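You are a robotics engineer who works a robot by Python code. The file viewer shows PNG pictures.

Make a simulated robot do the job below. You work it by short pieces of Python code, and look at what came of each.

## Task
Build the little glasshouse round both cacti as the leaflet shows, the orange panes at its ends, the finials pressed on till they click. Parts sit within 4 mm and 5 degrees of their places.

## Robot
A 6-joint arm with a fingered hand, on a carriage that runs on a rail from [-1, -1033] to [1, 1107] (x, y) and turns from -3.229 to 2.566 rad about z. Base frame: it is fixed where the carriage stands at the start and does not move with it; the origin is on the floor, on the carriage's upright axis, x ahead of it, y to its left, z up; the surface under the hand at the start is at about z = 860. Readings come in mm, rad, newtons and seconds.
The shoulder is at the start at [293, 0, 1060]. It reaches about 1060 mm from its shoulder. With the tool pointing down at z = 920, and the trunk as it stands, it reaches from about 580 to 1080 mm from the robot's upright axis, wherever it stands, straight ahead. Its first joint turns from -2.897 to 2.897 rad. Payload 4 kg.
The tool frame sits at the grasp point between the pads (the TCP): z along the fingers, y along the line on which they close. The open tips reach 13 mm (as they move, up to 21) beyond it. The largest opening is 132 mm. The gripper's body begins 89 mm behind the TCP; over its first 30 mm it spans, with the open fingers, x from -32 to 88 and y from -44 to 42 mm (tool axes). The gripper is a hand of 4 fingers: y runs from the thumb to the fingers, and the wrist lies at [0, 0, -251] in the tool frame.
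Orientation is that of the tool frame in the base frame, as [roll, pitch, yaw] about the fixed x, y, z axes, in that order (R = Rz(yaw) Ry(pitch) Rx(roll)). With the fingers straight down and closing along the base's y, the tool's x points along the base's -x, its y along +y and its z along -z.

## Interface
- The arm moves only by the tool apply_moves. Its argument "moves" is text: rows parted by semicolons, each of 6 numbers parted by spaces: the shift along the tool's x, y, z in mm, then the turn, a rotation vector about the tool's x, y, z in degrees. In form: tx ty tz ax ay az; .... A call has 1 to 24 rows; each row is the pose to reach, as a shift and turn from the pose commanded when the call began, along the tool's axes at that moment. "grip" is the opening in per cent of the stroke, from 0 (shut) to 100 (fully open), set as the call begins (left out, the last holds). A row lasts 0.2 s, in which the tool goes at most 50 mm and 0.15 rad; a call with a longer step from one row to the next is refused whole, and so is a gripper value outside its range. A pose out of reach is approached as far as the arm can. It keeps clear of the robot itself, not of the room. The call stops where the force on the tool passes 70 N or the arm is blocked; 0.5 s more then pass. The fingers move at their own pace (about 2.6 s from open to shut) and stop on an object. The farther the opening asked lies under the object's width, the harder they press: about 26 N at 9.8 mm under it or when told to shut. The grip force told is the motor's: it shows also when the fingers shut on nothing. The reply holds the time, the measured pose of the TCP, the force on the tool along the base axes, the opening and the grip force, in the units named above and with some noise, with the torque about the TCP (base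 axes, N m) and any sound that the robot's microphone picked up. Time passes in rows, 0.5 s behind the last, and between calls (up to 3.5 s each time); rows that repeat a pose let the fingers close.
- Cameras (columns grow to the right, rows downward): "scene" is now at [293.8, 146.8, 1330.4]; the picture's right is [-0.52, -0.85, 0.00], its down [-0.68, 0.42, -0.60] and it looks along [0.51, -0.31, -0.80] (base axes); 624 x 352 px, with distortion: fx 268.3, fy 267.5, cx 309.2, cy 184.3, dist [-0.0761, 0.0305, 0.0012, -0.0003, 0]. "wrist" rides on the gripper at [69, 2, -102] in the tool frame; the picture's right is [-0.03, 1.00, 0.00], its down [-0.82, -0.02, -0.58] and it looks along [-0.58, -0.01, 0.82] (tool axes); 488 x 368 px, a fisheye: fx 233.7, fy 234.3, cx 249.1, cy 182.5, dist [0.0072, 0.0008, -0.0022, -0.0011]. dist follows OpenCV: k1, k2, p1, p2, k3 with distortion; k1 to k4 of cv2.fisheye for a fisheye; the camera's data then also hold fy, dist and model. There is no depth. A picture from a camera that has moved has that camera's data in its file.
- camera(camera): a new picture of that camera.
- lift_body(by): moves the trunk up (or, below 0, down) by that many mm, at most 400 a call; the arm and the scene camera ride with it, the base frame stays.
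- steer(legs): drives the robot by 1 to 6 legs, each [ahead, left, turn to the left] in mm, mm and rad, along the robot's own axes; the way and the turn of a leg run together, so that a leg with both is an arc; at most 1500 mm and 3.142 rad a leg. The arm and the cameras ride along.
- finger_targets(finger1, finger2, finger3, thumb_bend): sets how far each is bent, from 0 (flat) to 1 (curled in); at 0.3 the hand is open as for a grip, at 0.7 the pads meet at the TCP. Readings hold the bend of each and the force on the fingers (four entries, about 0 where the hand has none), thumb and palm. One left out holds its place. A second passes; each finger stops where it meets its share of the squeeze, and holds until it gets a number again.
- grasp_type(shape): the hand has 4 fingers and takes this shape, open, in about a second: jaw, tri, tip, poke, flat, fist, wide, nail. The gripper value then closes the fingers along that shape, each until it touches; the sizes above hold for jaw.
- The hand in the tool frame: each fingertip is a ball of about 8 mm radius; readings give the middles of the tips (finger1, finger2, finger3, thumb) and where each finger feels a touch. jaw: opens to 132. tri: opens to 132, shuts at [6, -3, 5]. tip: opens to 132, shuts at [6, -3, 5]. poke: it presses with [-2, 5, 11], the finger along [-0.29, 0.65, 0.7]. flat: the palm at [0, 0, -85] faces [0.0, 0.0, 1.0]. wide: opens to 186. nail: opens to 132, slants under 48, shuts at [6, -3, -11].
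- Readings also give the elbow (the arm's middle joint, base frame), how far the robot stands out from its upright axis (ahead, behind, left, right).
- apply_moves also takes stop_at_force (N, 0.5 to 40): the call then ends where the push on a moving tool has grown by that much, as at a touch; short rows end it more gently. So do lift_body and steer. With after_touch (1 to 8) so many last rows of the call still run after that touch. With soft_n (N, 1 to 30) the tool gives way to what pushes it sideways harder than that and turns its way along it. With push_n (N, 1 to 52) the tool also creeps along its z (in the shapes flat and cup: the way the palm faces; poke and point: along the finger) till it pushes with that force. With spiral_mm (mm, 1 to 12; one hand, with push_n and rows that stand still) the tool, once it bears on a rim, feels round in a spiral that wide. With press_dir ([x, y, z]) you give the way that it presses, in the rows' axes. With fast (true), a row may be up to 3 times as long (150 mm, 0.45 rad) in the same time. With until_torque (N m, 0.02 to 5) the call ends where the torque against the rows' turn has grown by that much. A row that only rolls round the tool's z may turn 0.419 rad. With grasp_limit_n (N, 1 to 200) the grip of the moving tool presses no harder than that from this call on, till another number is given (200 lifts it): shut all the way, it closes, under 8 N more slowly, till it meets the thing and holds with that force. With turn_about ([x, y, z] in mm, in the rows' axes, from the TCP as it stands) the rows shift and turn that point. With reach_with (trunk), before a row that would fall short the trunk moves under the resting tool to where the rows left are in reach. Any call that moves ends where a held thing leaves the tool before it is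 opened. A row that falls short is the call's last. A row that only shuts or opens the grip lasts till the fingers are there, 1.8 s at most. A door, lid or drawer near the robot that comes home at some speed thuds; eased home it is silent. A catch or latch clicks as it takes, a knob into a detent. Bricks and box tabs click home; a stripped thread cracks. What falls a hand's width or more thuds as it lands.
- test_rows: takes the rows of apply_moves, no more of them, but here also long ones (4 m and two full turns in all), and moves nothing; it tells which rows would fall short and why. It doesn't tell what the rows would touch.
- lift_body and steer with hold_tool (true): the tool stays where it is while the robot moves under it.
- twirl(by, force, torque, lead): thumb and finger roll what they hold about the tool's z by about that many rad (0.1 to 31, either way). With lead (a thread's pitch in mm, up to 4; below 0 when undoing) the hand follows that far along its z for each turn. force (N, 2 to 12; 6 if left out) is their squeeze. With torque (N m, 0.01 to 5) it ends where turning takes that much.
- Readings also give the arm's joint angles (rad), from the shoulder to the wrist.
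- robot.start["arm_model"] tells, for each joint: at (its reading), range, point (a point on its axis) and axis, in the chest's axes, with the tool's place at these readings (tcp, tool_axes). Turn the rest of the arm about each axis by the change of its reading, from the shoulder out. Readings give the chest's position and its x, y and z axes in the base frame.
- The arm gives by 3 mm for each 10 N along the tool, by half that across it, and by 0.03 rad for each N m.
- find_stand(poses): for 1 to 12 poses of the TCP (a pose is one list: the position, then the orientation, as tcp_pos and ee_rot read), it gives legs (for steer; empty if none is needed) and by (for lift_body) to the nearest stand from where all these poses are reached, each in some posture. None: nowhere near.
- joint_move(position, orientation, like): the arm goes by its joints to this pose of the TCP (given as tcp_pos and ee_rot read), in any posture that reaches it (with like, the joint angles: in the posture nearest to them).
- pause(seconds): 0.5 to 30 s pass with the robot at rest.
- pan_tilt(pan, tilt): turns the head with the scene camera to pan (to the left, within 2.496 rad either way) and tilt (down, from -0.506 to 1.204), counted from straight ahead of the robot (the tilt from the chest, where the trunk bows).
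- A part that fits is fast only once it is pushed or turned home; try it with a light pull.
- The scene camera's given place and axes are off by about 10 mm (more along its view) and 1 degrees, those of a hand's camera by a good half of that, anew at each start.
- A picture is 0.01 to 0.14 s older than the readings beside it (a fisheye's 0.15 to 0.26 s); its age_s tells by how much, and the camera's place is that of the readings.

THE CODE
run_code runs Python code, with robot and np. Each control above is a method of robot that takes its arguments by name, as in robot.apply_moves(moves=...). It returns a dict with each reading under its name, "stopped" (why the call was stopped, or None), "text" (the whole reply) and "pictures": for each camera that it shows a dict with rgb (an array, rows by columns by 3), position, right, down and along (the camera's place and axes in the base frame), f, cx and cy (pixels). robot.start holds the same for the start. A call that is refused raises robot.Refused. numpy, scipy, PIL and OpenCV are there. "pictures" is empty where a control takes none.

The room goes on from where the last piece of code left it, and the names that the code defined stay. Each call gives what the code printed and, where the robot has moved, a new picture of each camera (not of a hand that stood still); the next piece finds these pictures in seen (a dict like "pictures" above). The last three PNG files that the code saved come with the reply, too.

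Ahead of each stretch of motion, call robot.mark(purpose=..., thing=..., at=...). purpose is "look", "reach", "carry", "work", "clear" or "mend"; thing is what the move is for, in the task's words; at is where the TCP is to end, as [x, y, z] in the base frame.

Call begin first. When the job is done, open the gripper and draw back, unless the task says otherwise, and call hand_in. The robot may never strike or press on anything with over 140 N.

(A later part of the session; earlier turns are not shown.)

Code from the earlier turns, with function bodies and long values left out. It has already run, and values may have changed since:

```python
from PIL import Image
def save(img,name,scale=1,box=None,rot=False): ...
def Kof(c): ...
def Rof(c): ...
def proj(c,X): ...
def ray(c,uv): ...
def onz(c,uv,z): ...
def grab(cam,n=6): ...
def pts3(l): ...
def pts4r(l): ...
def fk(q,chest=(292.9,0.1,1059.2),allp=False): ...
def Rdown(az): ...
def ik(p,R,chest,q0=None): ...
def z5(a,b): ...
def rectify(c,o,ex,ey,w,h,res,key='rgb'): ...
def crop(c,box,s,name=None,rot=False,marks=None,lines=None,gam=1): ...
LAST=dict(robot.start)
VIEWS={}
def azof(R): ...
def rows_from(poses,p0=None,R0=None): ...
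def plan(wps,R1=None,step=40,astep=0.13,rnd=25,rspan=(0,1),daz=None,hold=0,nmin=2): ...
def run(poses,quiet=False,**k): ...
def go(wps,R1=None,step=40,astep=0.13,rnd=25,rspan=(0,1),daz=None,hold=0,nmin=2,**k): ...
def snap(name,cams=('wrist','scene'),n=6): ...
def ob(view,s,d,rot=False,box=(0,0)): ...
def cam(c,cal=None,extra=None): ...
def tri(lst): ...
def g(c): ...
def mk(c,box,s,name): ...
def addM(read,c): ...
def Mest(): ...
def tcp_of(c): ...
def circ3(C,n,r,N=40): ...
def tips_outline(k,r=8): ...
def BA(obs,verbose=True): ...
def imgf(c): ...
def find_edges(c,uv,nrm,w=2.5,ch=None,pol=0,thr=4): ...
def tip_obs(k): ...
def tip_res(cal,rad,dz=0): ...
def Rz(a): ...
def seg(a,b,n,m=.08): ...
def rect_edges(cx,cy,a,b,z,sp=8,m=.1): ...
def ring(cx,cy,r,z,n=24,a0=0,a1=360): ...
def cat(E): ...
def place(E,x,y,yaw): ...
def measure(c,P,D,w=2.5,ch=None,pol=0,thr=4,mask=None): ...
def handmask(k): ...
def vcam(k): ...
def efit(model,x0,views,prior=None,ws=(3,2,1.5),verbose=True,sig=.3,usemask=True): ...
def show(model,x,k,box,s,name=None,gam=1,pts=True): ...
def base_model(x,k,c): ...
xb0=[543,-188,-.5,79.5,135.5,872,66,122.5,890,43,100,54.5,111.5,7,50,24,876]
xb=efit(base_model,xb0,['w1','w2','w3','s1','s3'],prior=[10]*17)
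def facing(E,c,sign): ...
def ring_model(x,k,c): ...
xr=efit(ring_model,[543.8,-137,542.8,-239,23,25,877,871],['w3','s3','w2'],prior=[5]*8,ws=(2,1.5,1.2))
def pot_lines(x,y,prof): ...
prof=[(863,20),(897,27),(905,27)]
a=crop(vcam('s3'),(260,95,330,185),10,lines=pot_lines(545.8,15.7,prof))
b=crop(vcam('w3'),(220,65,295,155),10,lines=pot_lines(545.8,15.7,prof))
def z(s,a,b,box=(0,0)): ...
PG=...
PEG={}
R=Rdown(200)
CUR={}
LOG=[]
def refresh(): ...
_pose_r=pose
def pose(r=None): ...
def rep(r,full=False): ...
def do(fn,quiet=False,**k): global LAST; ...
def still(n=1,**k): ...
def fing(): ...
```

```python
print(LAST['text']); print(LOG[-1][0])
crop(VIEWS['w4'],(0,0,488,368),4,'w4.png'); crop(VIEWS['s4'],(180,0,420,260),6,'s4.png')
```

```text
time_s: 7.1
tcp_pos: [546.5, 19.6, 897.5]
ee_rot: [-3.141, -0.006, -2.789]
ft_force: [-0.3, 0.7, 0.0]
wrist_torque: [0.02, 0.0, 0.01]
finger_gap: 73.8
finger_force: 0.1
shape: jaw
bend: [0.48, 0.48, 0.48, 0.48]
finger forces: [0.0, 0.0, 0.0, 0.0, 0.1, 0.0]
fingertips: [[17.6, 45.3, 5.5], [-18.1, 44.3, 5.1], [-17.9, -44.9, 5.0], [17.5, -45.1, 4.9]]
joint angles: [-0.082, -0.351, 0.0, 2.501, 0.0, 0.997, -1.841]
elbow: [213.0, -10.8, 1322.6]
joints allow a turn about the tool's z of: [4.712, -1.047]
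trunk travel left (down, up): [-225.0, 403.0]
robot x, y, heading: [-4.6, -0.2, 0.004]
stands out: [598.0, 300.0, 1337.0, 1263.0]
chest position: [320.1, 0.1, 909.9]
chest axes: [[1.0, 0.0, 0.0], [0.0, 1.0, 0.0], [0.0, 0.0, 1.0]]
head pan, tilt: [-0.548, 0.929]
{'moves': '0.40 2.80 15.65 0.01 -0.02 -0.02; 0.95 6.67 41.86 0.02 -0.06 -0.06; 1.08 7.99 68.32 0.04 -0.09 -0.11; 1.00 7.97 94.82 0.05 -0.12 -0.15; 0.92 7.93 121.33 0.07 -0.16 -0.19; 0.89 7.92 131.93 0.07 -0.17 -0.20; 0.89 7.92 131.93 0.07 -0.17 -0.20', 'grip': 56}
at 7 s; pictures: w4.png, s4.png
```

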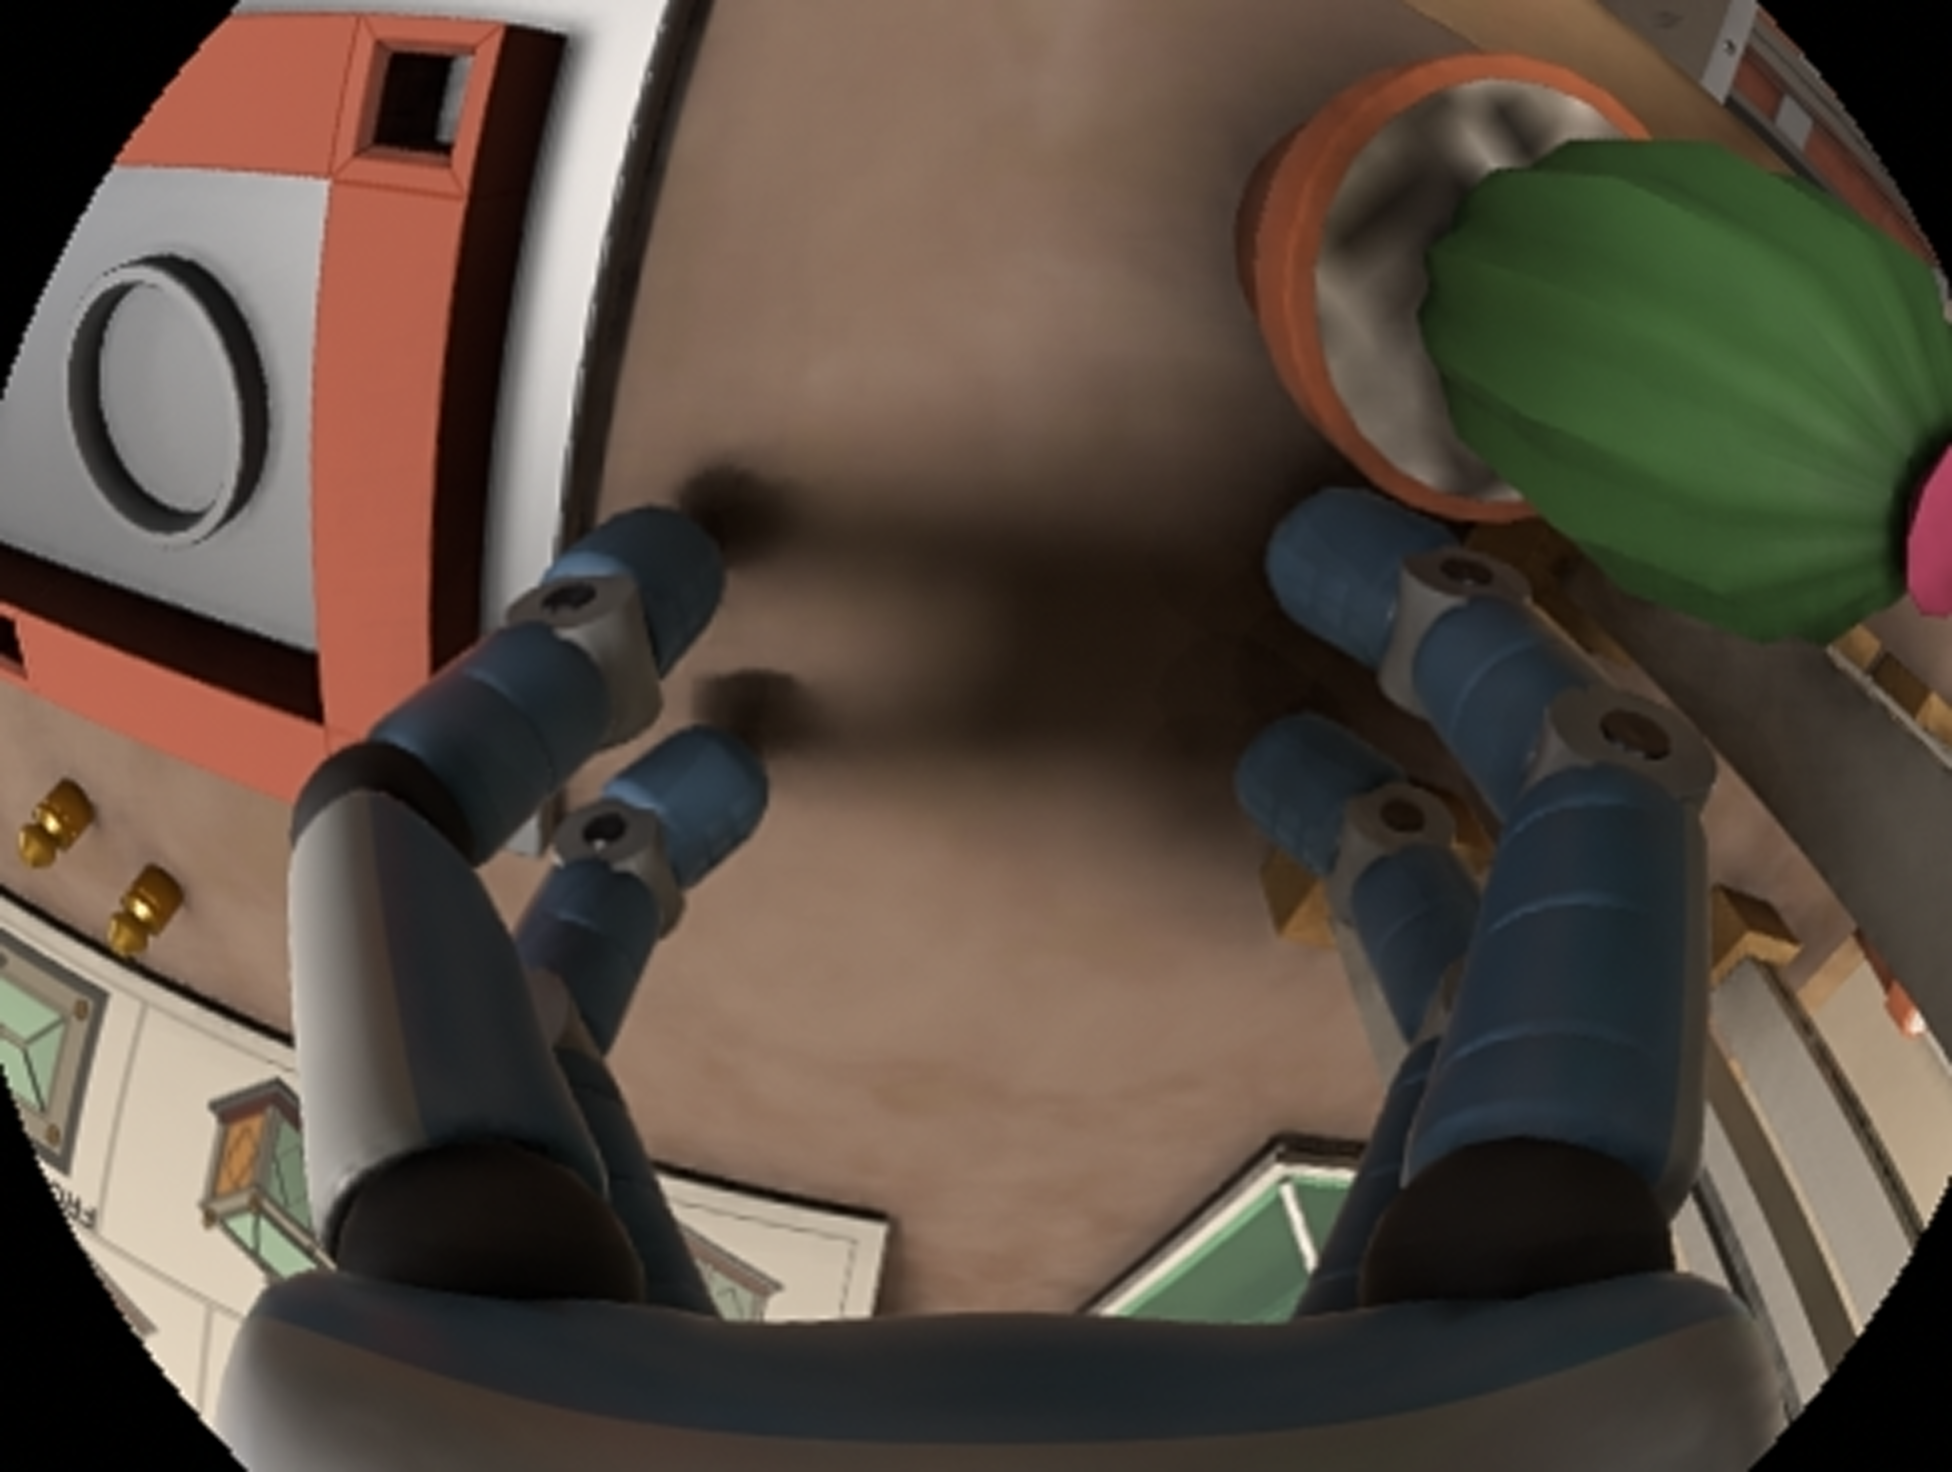

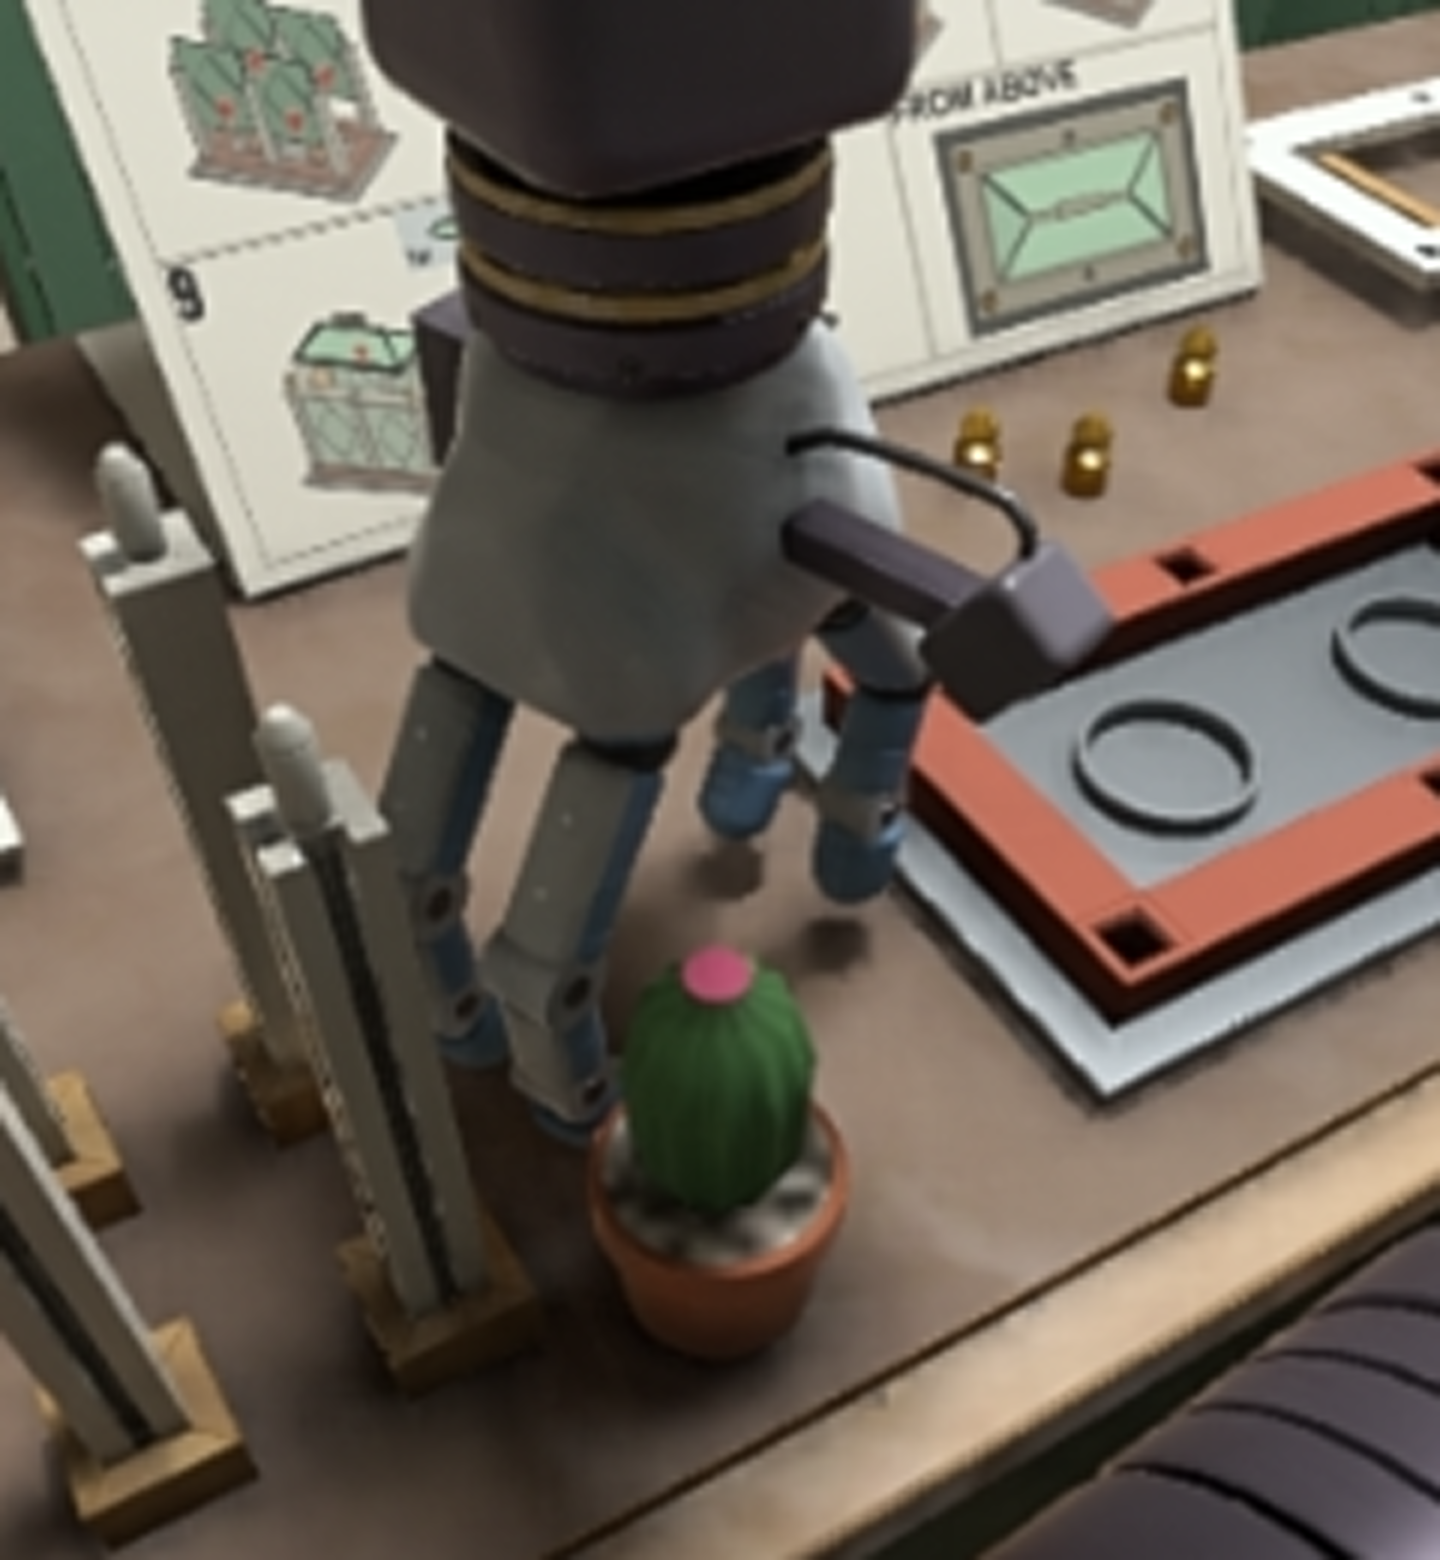

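```python
fl=tri([(vcam('s4'),z(6,717,973,(180,0))),(vcam('w4'),z(4,1965,527))]); print('flower',fl)
print('flower scene',onz(vcam('s4'),[z(6,717,973,(180,0))],967))
def pot_model(x,k,c):
    return [ring(x[0],x[1],x[2],x[3],40)+(dict(ch=(.5,.5,.5),pol=0,thr=8),)]
p4,R4=pose()
c=vcam('s4')
for uv in [z(6,415,315,(180,0)),z(6,432,455,(180,0)),z(6,465,290,(180,0))]:
    v=R4.T@ray(c,[uv])[0]; o=R4.T@(c['position']-p4)
    print([np.round(o+v*(yy-o[1])/v[1],0).tolist() for yy in (10,15,20,25)])
prof=[(863,20),(898,26.5),(907,26.5)]
x,y=onz(vcam('s4'),[z(6,717,973,(180,0))],967)[0][:2]
a=crop(vcam('s4'),(260,145,340,235),8,lines=pot_lines(x,y,prof)); b=crop(vcam('w4'),(290,0,470,180),4,lines=pot_lines(x,y,prof))
Image.fromarray(np.hstack([a,b])).save('p1.png')
L=[circ3((320,0,699),(0,0,1),85),circ3((320,0,790),(0,0,1),70),[(413.8,368,858),(407.4,-736,858)],[(422,230,699),(422,-230,699)]]
crop(vcam('s4'),(200,110,624,352),4,'p2.png',lines=L,gam=.55)
```

```text
flower [472.15  49.88 968.61]
flower scene [[473.12  49.13 967.  ]]
[[-45.0, 10.0, -134.0], [-39.0, 15.0, -138.0], [-33.0, 20.0, -142.0], [-27.0, 25.0, -146.0]]
[[-47.0, 10.0, -106.0], [-41.0, 15.0, -111.0], [-35.0, 20.0, -115.0], [-29.0, 25.0, -120.0]]
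[[-31.0, 10.0, -143.0], [-26.0, 15.0, -147.0], [-20.0, 20.0, -151.0], [-14.0, 25.0, -154.0]]
at 7 s; pictures: p1.png, p2.png
```

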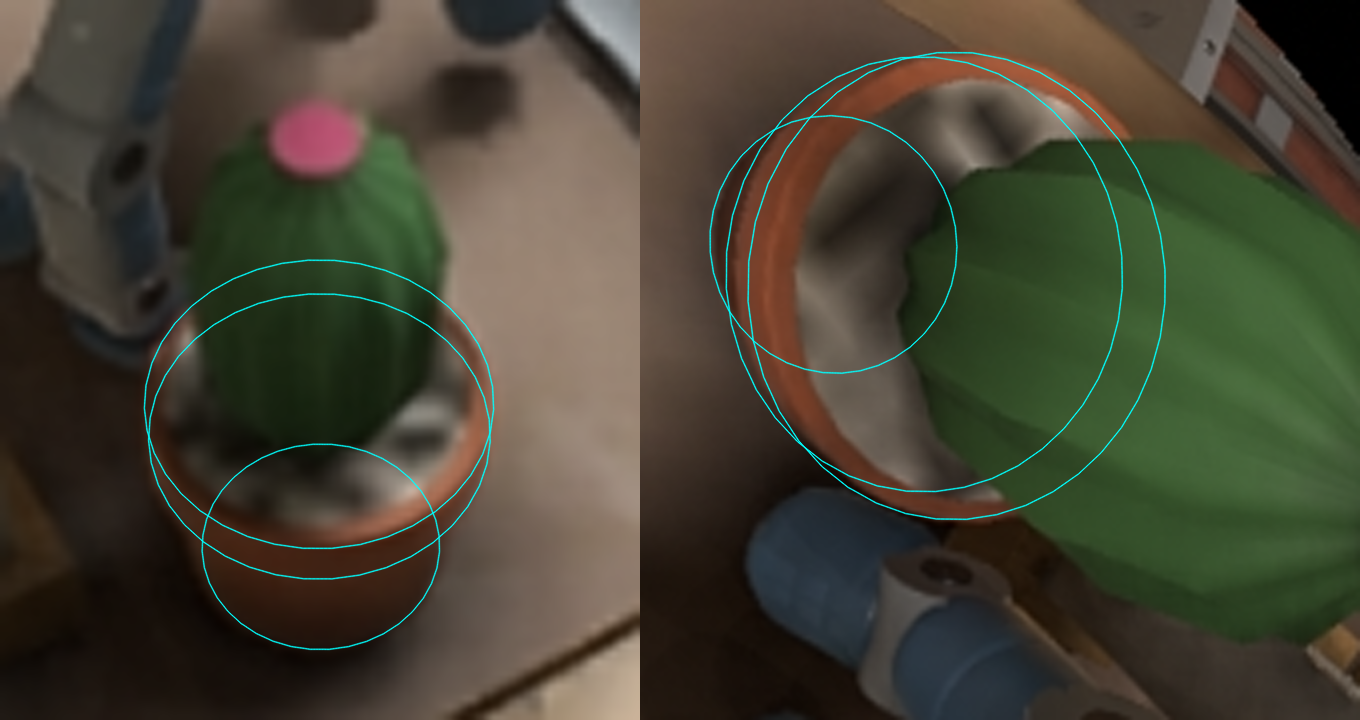

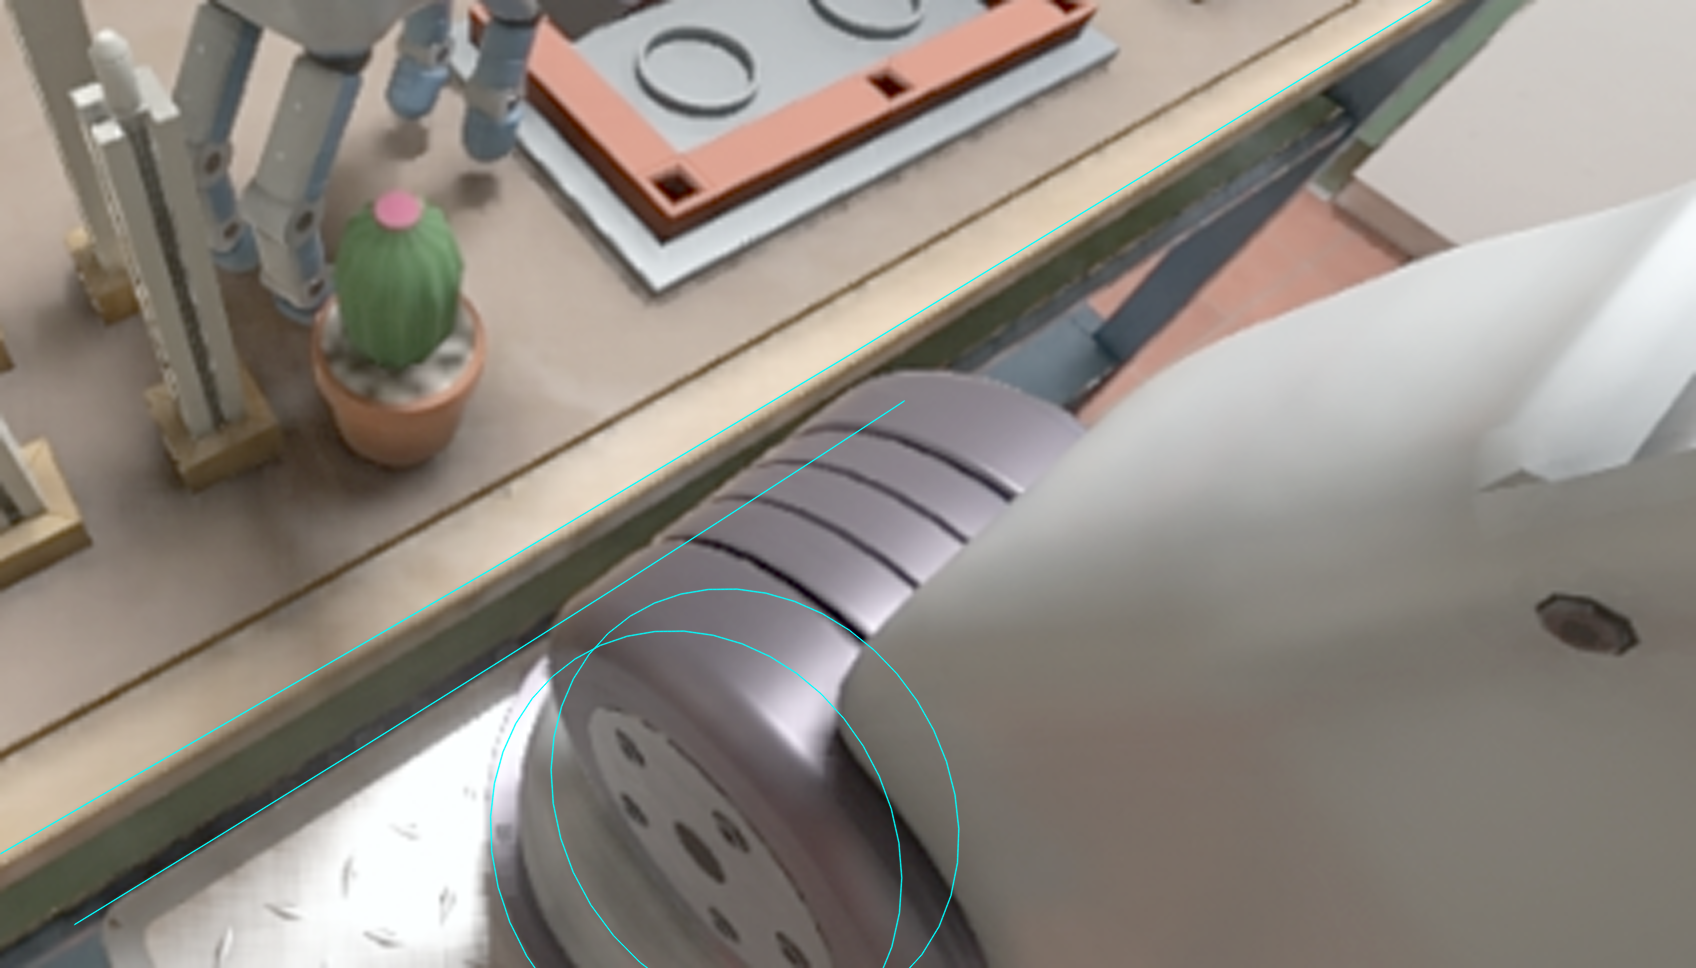

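```python
a=crop(vcam('s1'),(400,110,560,230),6,gam=.45); b=crop(vcam('s3'),(430,80,590,200),6,gam=.45)
c_=crop(vcam('s1'),(180,255,340,352),6,gam=.45); d=crop(vcam('s3'),(180,255,340,352),6,gam=.45)
Image.fromarray(np.vstack([np.hstack([a,b]),np.hstack([c_,d])])).save('p1.png')
a=crop(vcam('w2'),(260,0,460,100),8,gam=.6); b=crop(vcam('w3'),(260,0,460,100),8,gam=.6)
Image.fromarray(np.vstack([a,b])).save('p2.png')
def onx(c,uv,x):
    v=ray(c,uv); p=c['position']; t=(x-p[0])/v[:,0]; return p+v*t[:,None]
for xx in (410,420,430,440):
    print(xx,onx(vcam('s4'),[z(4,a,b,(200,110)) for a,b in [(1335,100),(1350,120),(1110,360),(200,845),(200,815),(200,770)]],xx).round(0).tolist())
```

```text
410 [[410.0, -532.0, 784.0], [410.0, -638.0, 717.0], [410.0, -599.0, 458.0], [410.0, 171.0, 755.0], [410.0, 165.0, 793.0], [410.0, 157.0, 839.0]]
420 [[420.0, -603.0, 743.0], [420.0, -720.0, 668.0], [420.0, -677.0, 382.0], [420.0, 174.0, 711.0], [420.0, 167.0, 752.0], [420.0, 158.0, 803.0]]
430 [[430.0, -674.0, 701.0], [430.0, -803.0, 620.0], [430.0, -755.0, 306.0], [430.0, 178.0, 666.0], [430.0, 170.0, 711.0], [430.0, 160.0, 768.0]]
440 [[440.0, -746.0, 660.0], [440.0, -885.0, 571.0], [440.0, -834.0, 230.0], [440.0, 181.0, 622.0], [440.0, 172.0, 671.0], [440.0, 161.0, 732.0]]
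at 7 s; pictures: p1.png, p2.png
```

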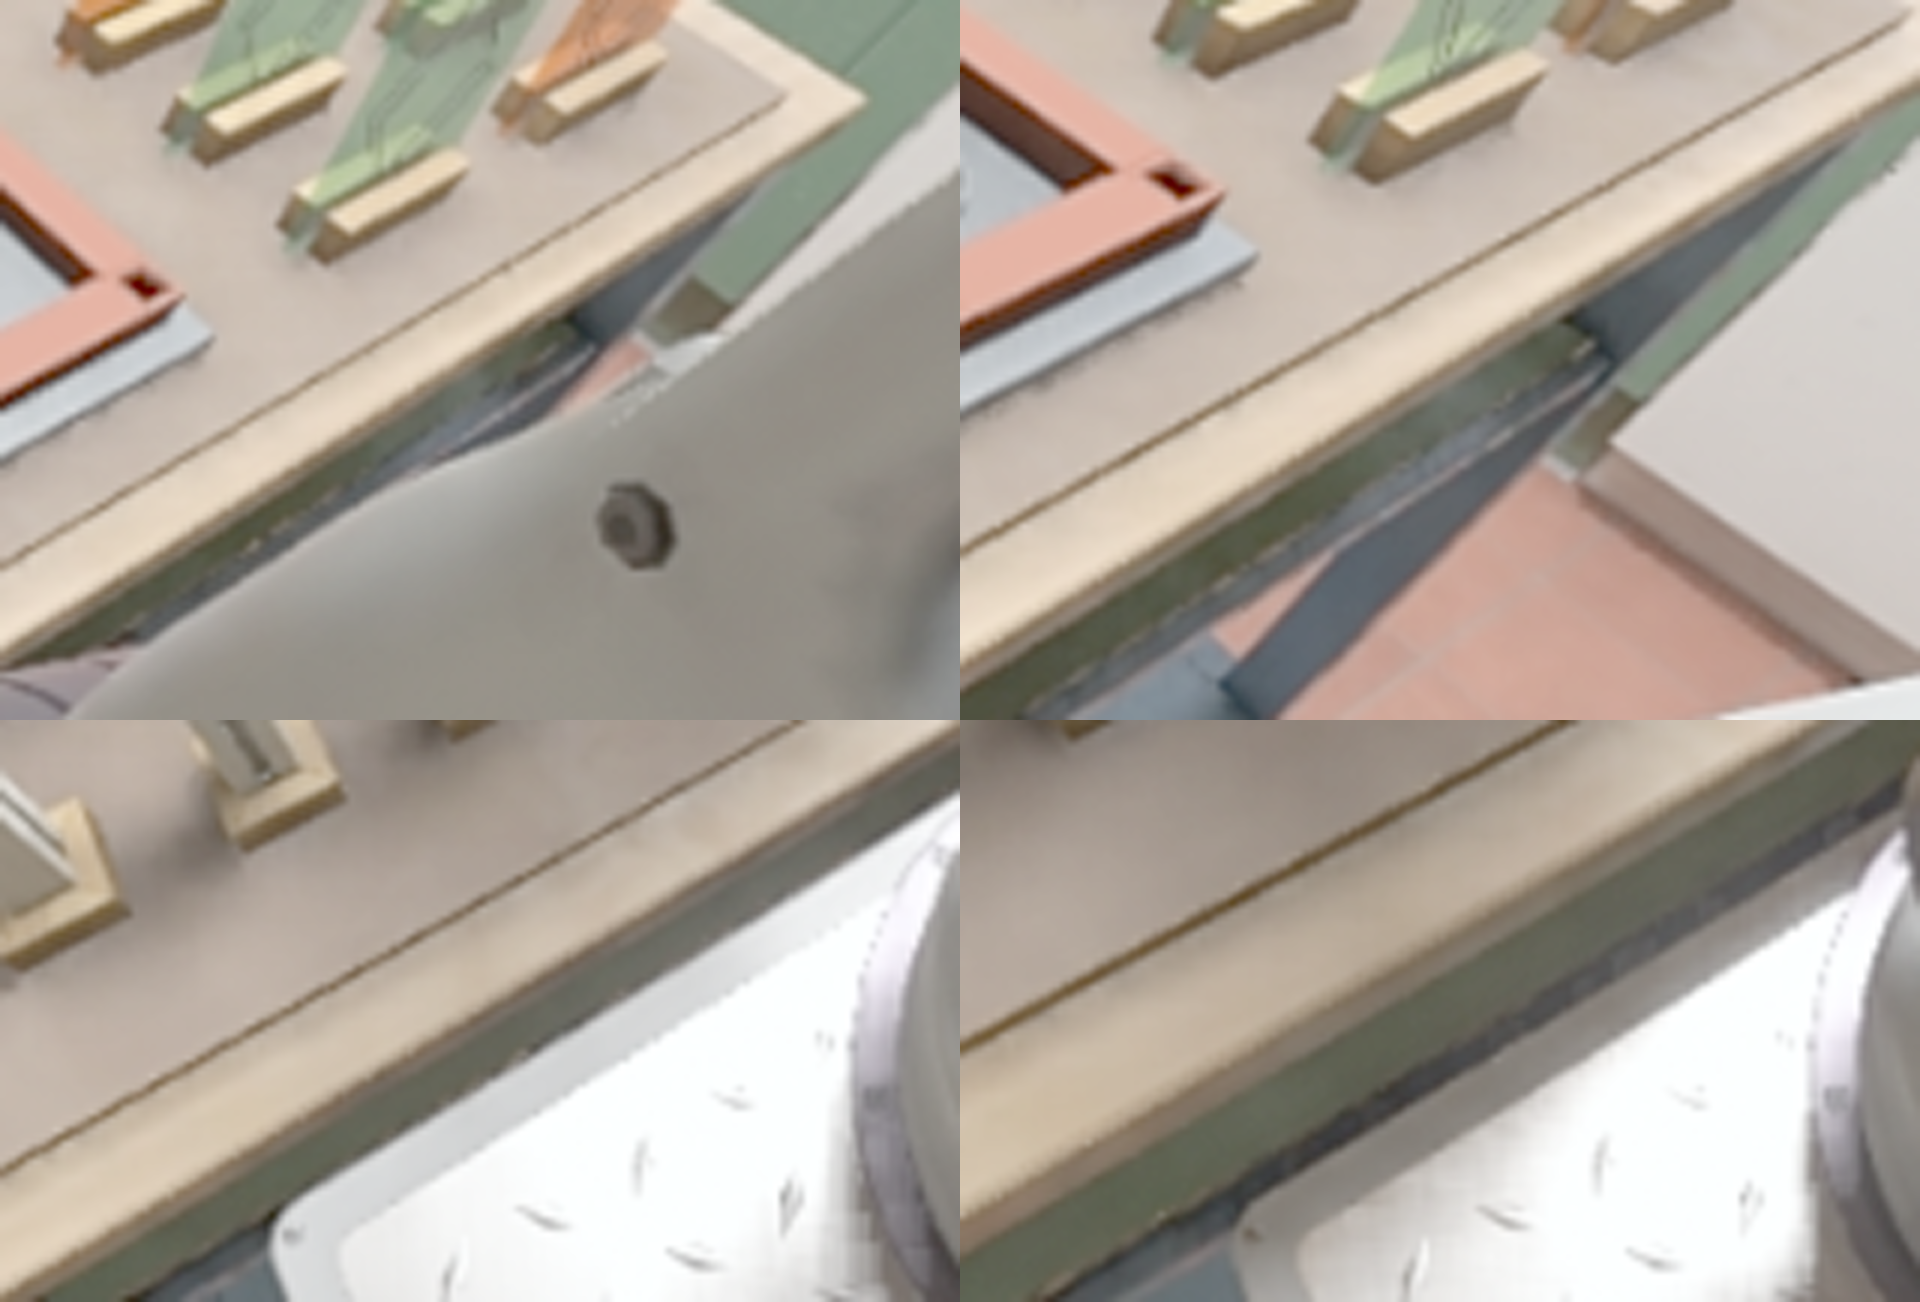

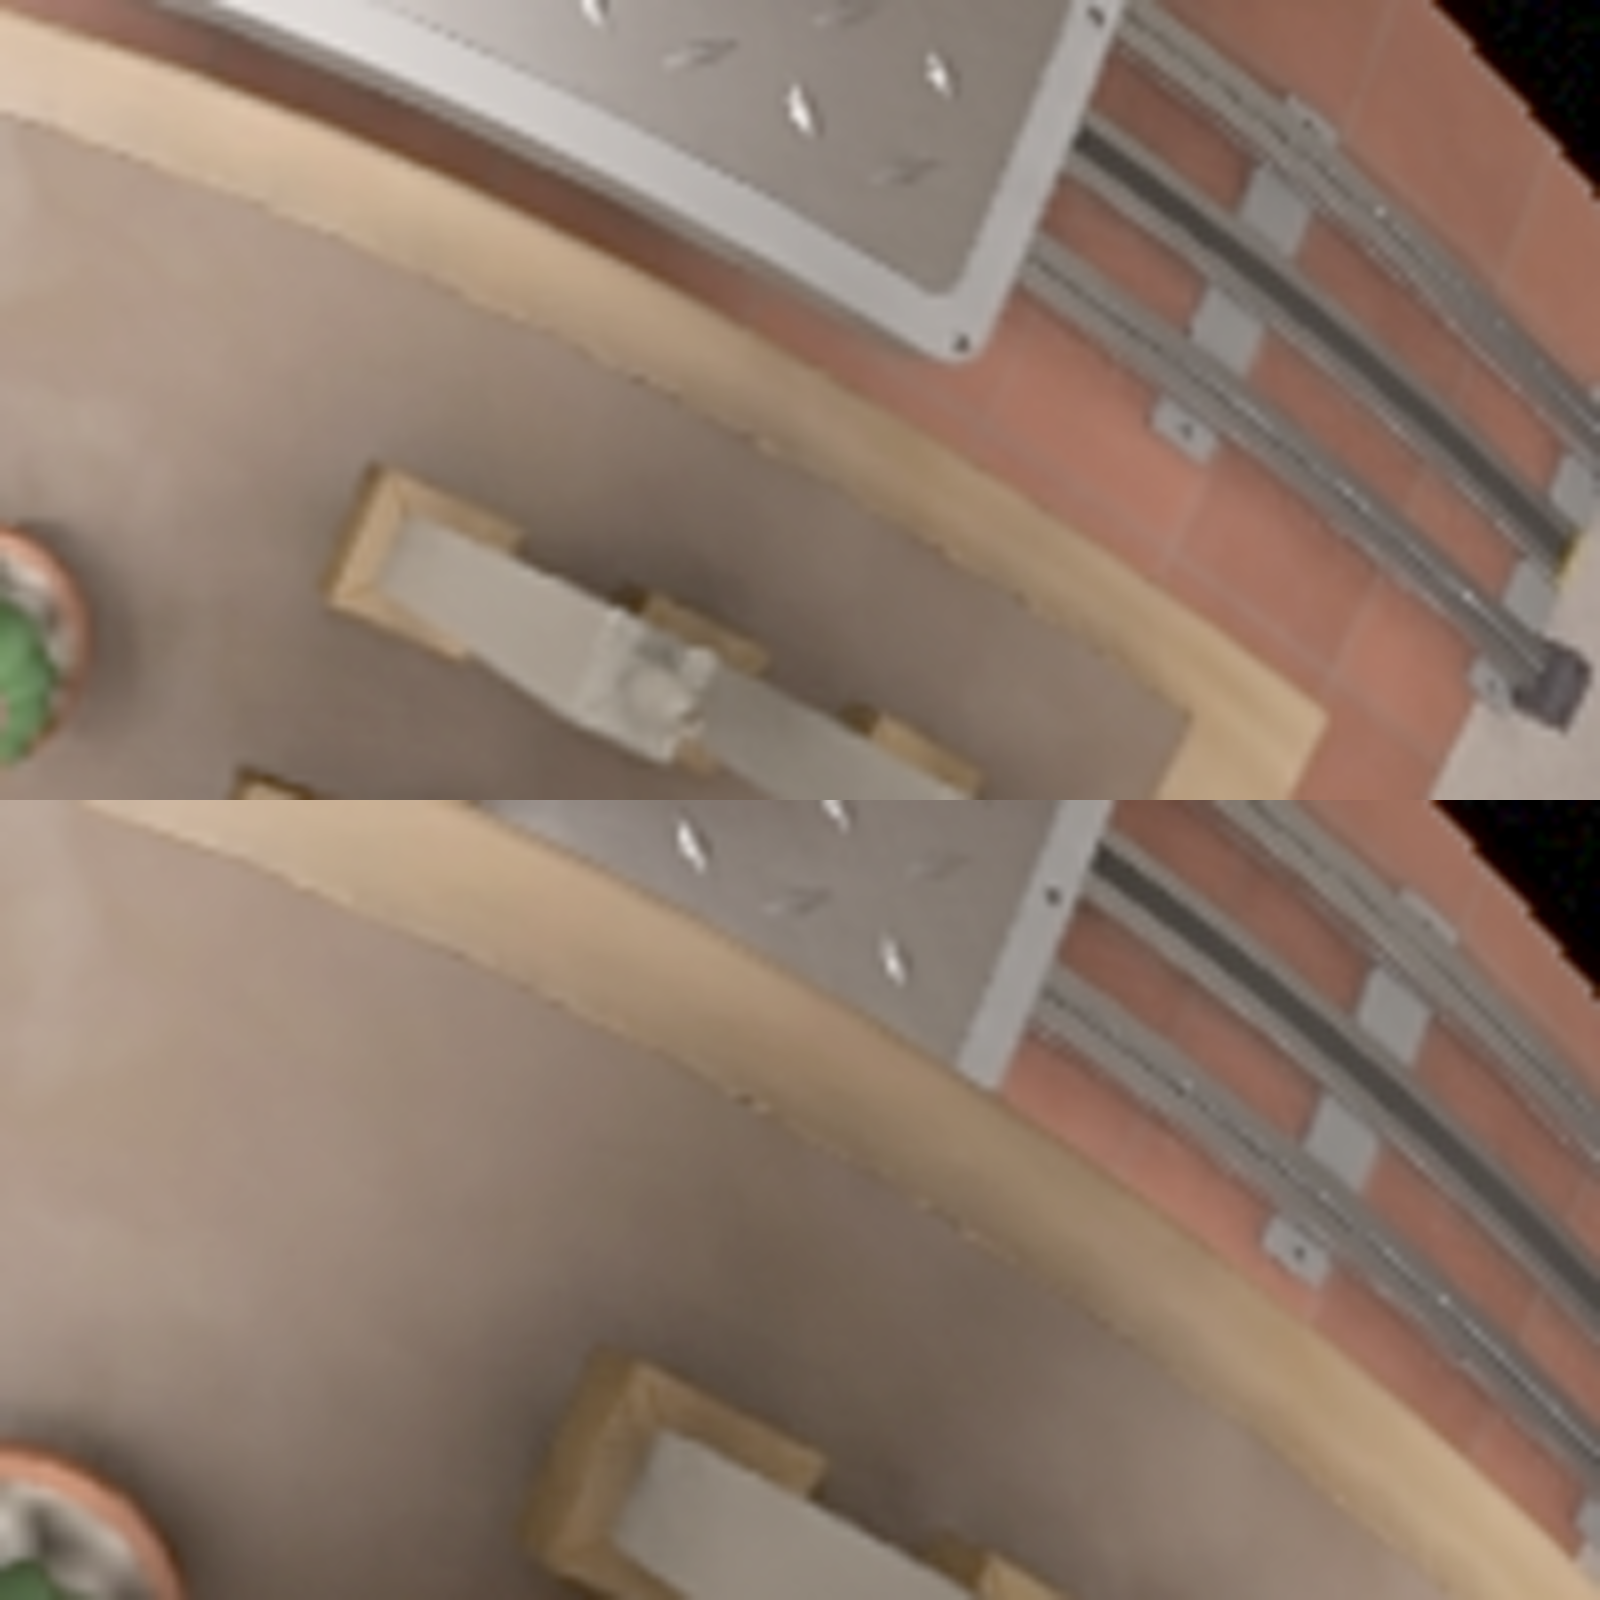

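```python
for a,b in [((575,318),(600,320)),((600,345),(655,365)),((575,335),(628,345))]:
    l=[(vcam('s1'),z(6,*a,(400,110))),(vcam('s3'),z(6,*b,(430,80)))]; Xx=tri(l); print(Xx,[np.linalg.norm(proj(c,Xx)[0]-u).round(1) for c,u in l])
# dashed edge line of the shelf: planes from two heights
def plane(c,u1,u2):
    v=ray(c,[u1,u2]); n=np.cross(v[0],v[1]); n/=np.linalg.norm(n); return n,n@c['position']
n1,d1=plane(vcam('s1'),z(6,150,610,(400,110)),z(6,520,1055-720,(180,255))); n2,d2=plane(vcam('s3'),z(6,1200-960,580,(430,80)),z(6,1160-960,1215-720,(180,255)))
for y in (100,-300): print(y,np.linalg.solve(np.array([n1[[0,2]],n2[[0,2]]]),[d1-n1[1]*y,d2-n2[1]*y]))
def dist(p,ch): return np.linalg.norm(np.array(p)+[0,0,251]-ch)
T={'c1':(473,49.5,900),'ring1':(544,-138,909),'ring2':(543,-239,909),'c2':(542,337,900),'sNL':(489,-78,1000),'sNM':(488,-188,1000),'sNR':(487,-298,1000),'fin':(685,-50,872),'F3':(573,235,1050),'pane':(630,-620,1150),'frame':(773,-536,885)}
for dz in (0,25,40):
  for y in (-130,-160,-200,-330):
    ch=np.array([320-.18*dz,y,910+dz]); print(dz,y,{k:int(dist(p,ch)) for k,p in T.items()})
```

```text
[ 442.04 -718.61  672.87] [np.float64(1.6), np.float64(1.9)]
[ 415.62 -711.48  673.92] [np.float64(0.3), np.float64(0.4)]
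[ 425.16 -682.06  691.94] [np.float64(0.1), np.float64(0.1)]
100 [406.14 802.11]
-300 [371.04 946.25]
0 -130 {'c1': 337, 'ring1': 335, 'ring2': 352, 'c2': 570, 'sNL': 384, 'sNM': 384, 'sNR': 415, 'fin': 430, 'F3': 591, 'pane': 759, 'frame': 648}
0 -160 {'c1': 354, 'ring1': 336, 'ring2': 344, 'c2': 595, 'sNL': 389, 'sNM': 381, 'sNR': 403, 'fin': 436, 'F3': 610, 'pane': 740, 'frame': 630}
0 -200 {'c1': 379, 'ring1': 341, 'ring2': 337, 'c2': 629, 'sNL': 399, 'sNM': 380, 'sNR': 392, 'fin': 448, 'F3': 637, 'pane': 716, 'frame': 607}
0 -330 {'c1': 474, 'ring1': 386, 'ring2': 347, 'c2': 743, 'sNL': 456, 'sNM': 405, 'sNR': 381, 'fin': 506, 'F3': 732, 'pane': 649, 'frame': 546}
25 -130 {'c1': 321, 'ring1': 320, 'ring2': 338, 'c2': 562, 'sNL': 364, 'sNM': 364, 'sNR': 396, 'fin': 422, 'F3': 577, 'pane': 745, 'frame': 643}
25 -160 {'c1': 339, 'ring1': 321, 'ring2': 329, 'c2': 587, 'sNL': 369, 'sNM': 361, 'sNR': 385, 'fin': 428, 'F3': 596, 'pane': 726, 'frame': 625}
25 -200 {'c1': 365, 'ring1': 326, 'ring2': 322, 'c2': 621, 'sNL': 380, 'sNM': 360, 'sNR': 372, 'fin': 440, 'F3': 624, 'pane': 701, 'frame': 602}
25 -330 {'c1': 464, 'ring1': 373, 'ring2': 332, 'c2': 736, 'sNL': 439, 'sNM': 387, 'sNR': 360, 'fin': 500, 'F3': 720, 'pane': 632, 'frame': 540}
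40 -130 {'c1': 313, 'ring1': 312, 'ring2': 330, 'c2': 557, 'sNL': 352, 'sNM': 353, 'sNR': 386, 'fin': 418, 'F3': 569, 'pane': 737, 'frame': 641}
40 -160 {'c1': 331, 'ring1': 313, 'ring2': 321, 'c2': 583, 'sNL': 358, 'sNM': 349, 'sNR': 374, 'fin': 424, 'F3': 589, 'pane': 718, 'frame': 622}
40 -200 {'c1': 358, 'ring1': 318, 'ring2': 314, 'c2': 617, 'sNL': 369, 'sNM': 348, 'sNR': 361, 'fin': 436, 'F3': 616, 'pane': 693, 'frame': 599}
40 -330 {'c1': 458, 'ring1': 366, 'ring2': 324, 'c2': 733, 'sNL': 430, 'sNM': 376, 'sNR': 349, 'fin': 496, 'F3': 714, 'pane': 622, 'frame': 537}
at 7 s; pictures: none, as the robot has not moved
```

```python
robot.mark(purpose='mend',thing='near cactus (it has shifted)',at=[473,49.5,1055])
r=do(robot.lift_body,by=30)
r=go([(546.4,18,1060),(473,45,1060)],Rdown(250),rnd=25,rspan=(.5,1))
r=do(robot.steer,legs=[[0,-320,0]],hold_tool=True); print(r['text'])
snap('5')
crop(VIEWS['w5'],(0,0,488,368),3,'p1.png')
```

```text
t 8.1 tcp [545.39  17.06 926.78] az 200.08 tilt [-4.7, -1.5] F [-0.1, 0.4, 0.1] T [-0.01, 0.01, 0.01] gap 73.8 gf 0.1 stop None
t 10.7 tcp [ 472.76   45.74 1060.23] az 250.08 tilt [8.0, 0.5] F [0.8, -0.4, -0.6] T [0.02, 0.01, -0.04] gap 73.8 gf 0.1 stop None
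t 17.5 tcp [ 470.85   50.29 1058.84] az 250.21 tilt [5.2, 2.0] F [-0.1, -0.2, 0.3] T [0.03, -0.05, 0.0] gap 73.8 gf 0.1 stop None
time_s: 17.5
tcp_pos: [471.8, 50.5, 1060.1]
ee_rot: [-3.137, 0.003, -1.917]
ft_force: [-0.1, -0.2, 0.3]
wrist_torque: [0.03, -0.05, 0.0]
finger_gap: 73.8
finger_force: 0.1
shape: jaw
bend: [0.48, 0.48, 0.48, 0.48]
finger forces: [0.0, 0.0, 0.0, 0.1, 0.1, 0.0]
fingertips: [[17.6, 45.3, 5.5], [-18.1, 44.3, 5.1], [-17.9, -44.9, 5.0], [17.5, -45.1, 4.9]]
joint angles: [-1.171, -0.042, 0.0, 1.866, -0.005, 1.314, -1.62]
elbow: [324.8, -293.0, 1365.5]
trunk travel left (down, up): [-255.0, 374.0]
robot x, y, heading: [-2.9, -317.0, 0.007]
stands out: [550.0, 300.0, 1654.0, 947.0]
chest position: [318.2, -315.2, 939.8]
chest axes: [[1.0, 0.0031, 0.0], [-0.0031, 1.0, 0.0], [0.0, 0.0, 1.0]]
head pan, tilt: [-0.548, 0.929]
at 18 s; pictures: scene, wrist, p1.png
```

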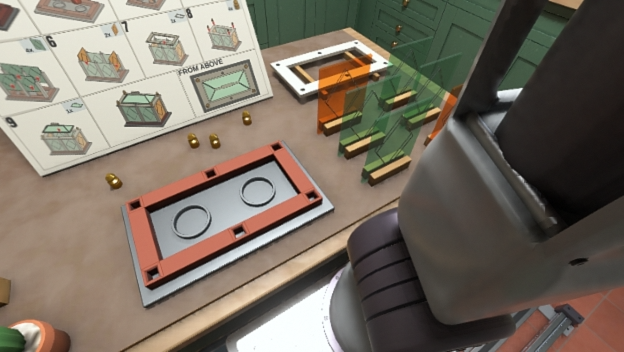

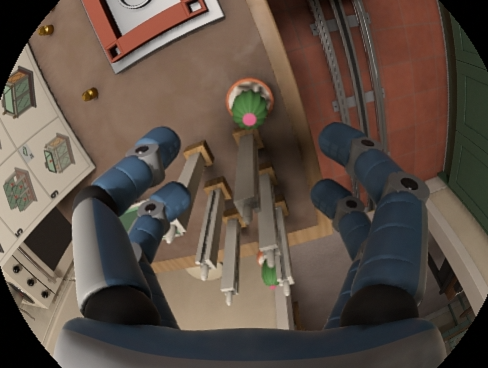

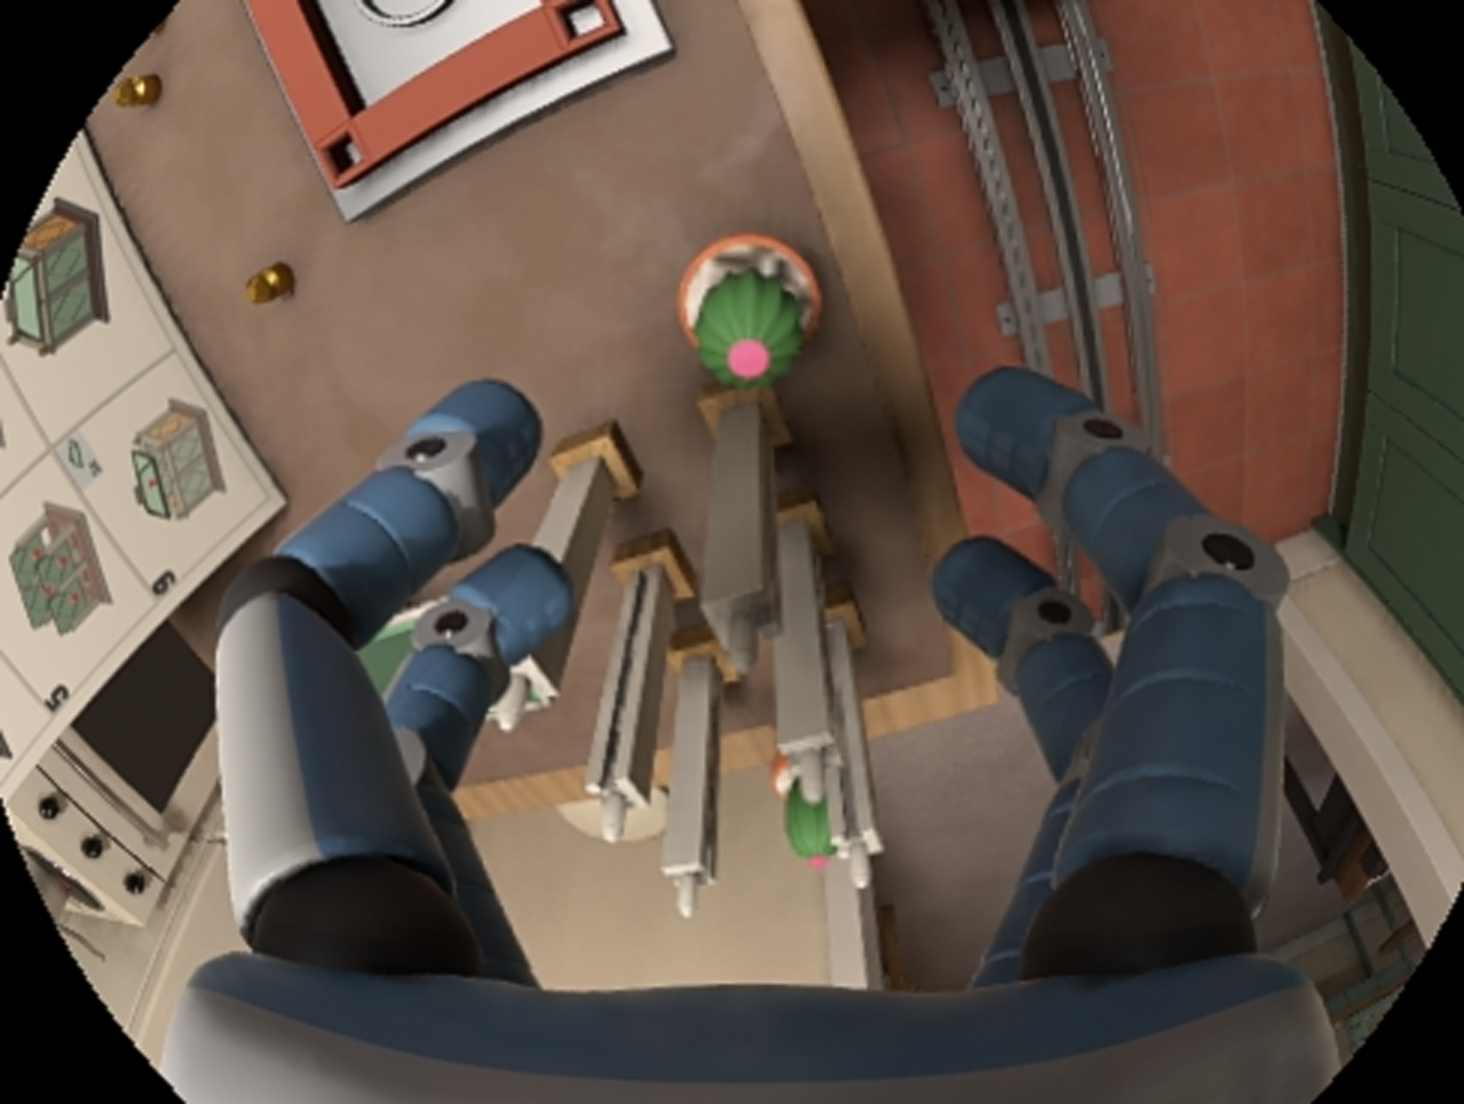

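```python
robot.mark(purpose='look',thing='posts and base',at=list(pose()[0]))
r=do(robot.pan_tilt,pan=0.3,tilt=0.85)
snap('6')
for v in (['w5'],['w6'],['s5'],['s6']):
    m=lambda x,k,c: base_model(np.r_[x[:3],xb[3:]],k,c)
    print(v); efit(m,xb[:3],v,prior=[10]*3,ws=(5,4,3,2,1.5))
print(onz(vcam('w5'),[z(3,748,357)],968))
crop(VIEWS['s6'],(0,0,624,352),3,'p1.png')
```

```text
t 19.1 tcp [ 470.88   50.22 1058.99] az 250.20 tilt [5.3, 2.0] F [-0.5, 0.4, 0.0] T [0.02, -0.02, 0.02] gap 73.8 gf 0.0 stop None
['w5']
fit [ 541.93 -186.66   -0.55] 
 sd [0.24 0.08 0.12] n 72 med px 0.14
['w6']
fit [ 541.74 -187.08   -0.54] 
 sd [0.24 0.08 0.12] n 72 med px 0.16
['s5']
fit [ 544.83 -184.75   -0.66] 
 sd [0.06 0.09 0.05] n 229 med px 0.25
['s6']
fit [ 542.24 -185.36   -0.65] 
 sd [0.06 0.07 0.04] n 224 med px 0.16
[[471.69  49.28 968.  ]]
at 19 s; pictures: scene, wrist, p1.png
```

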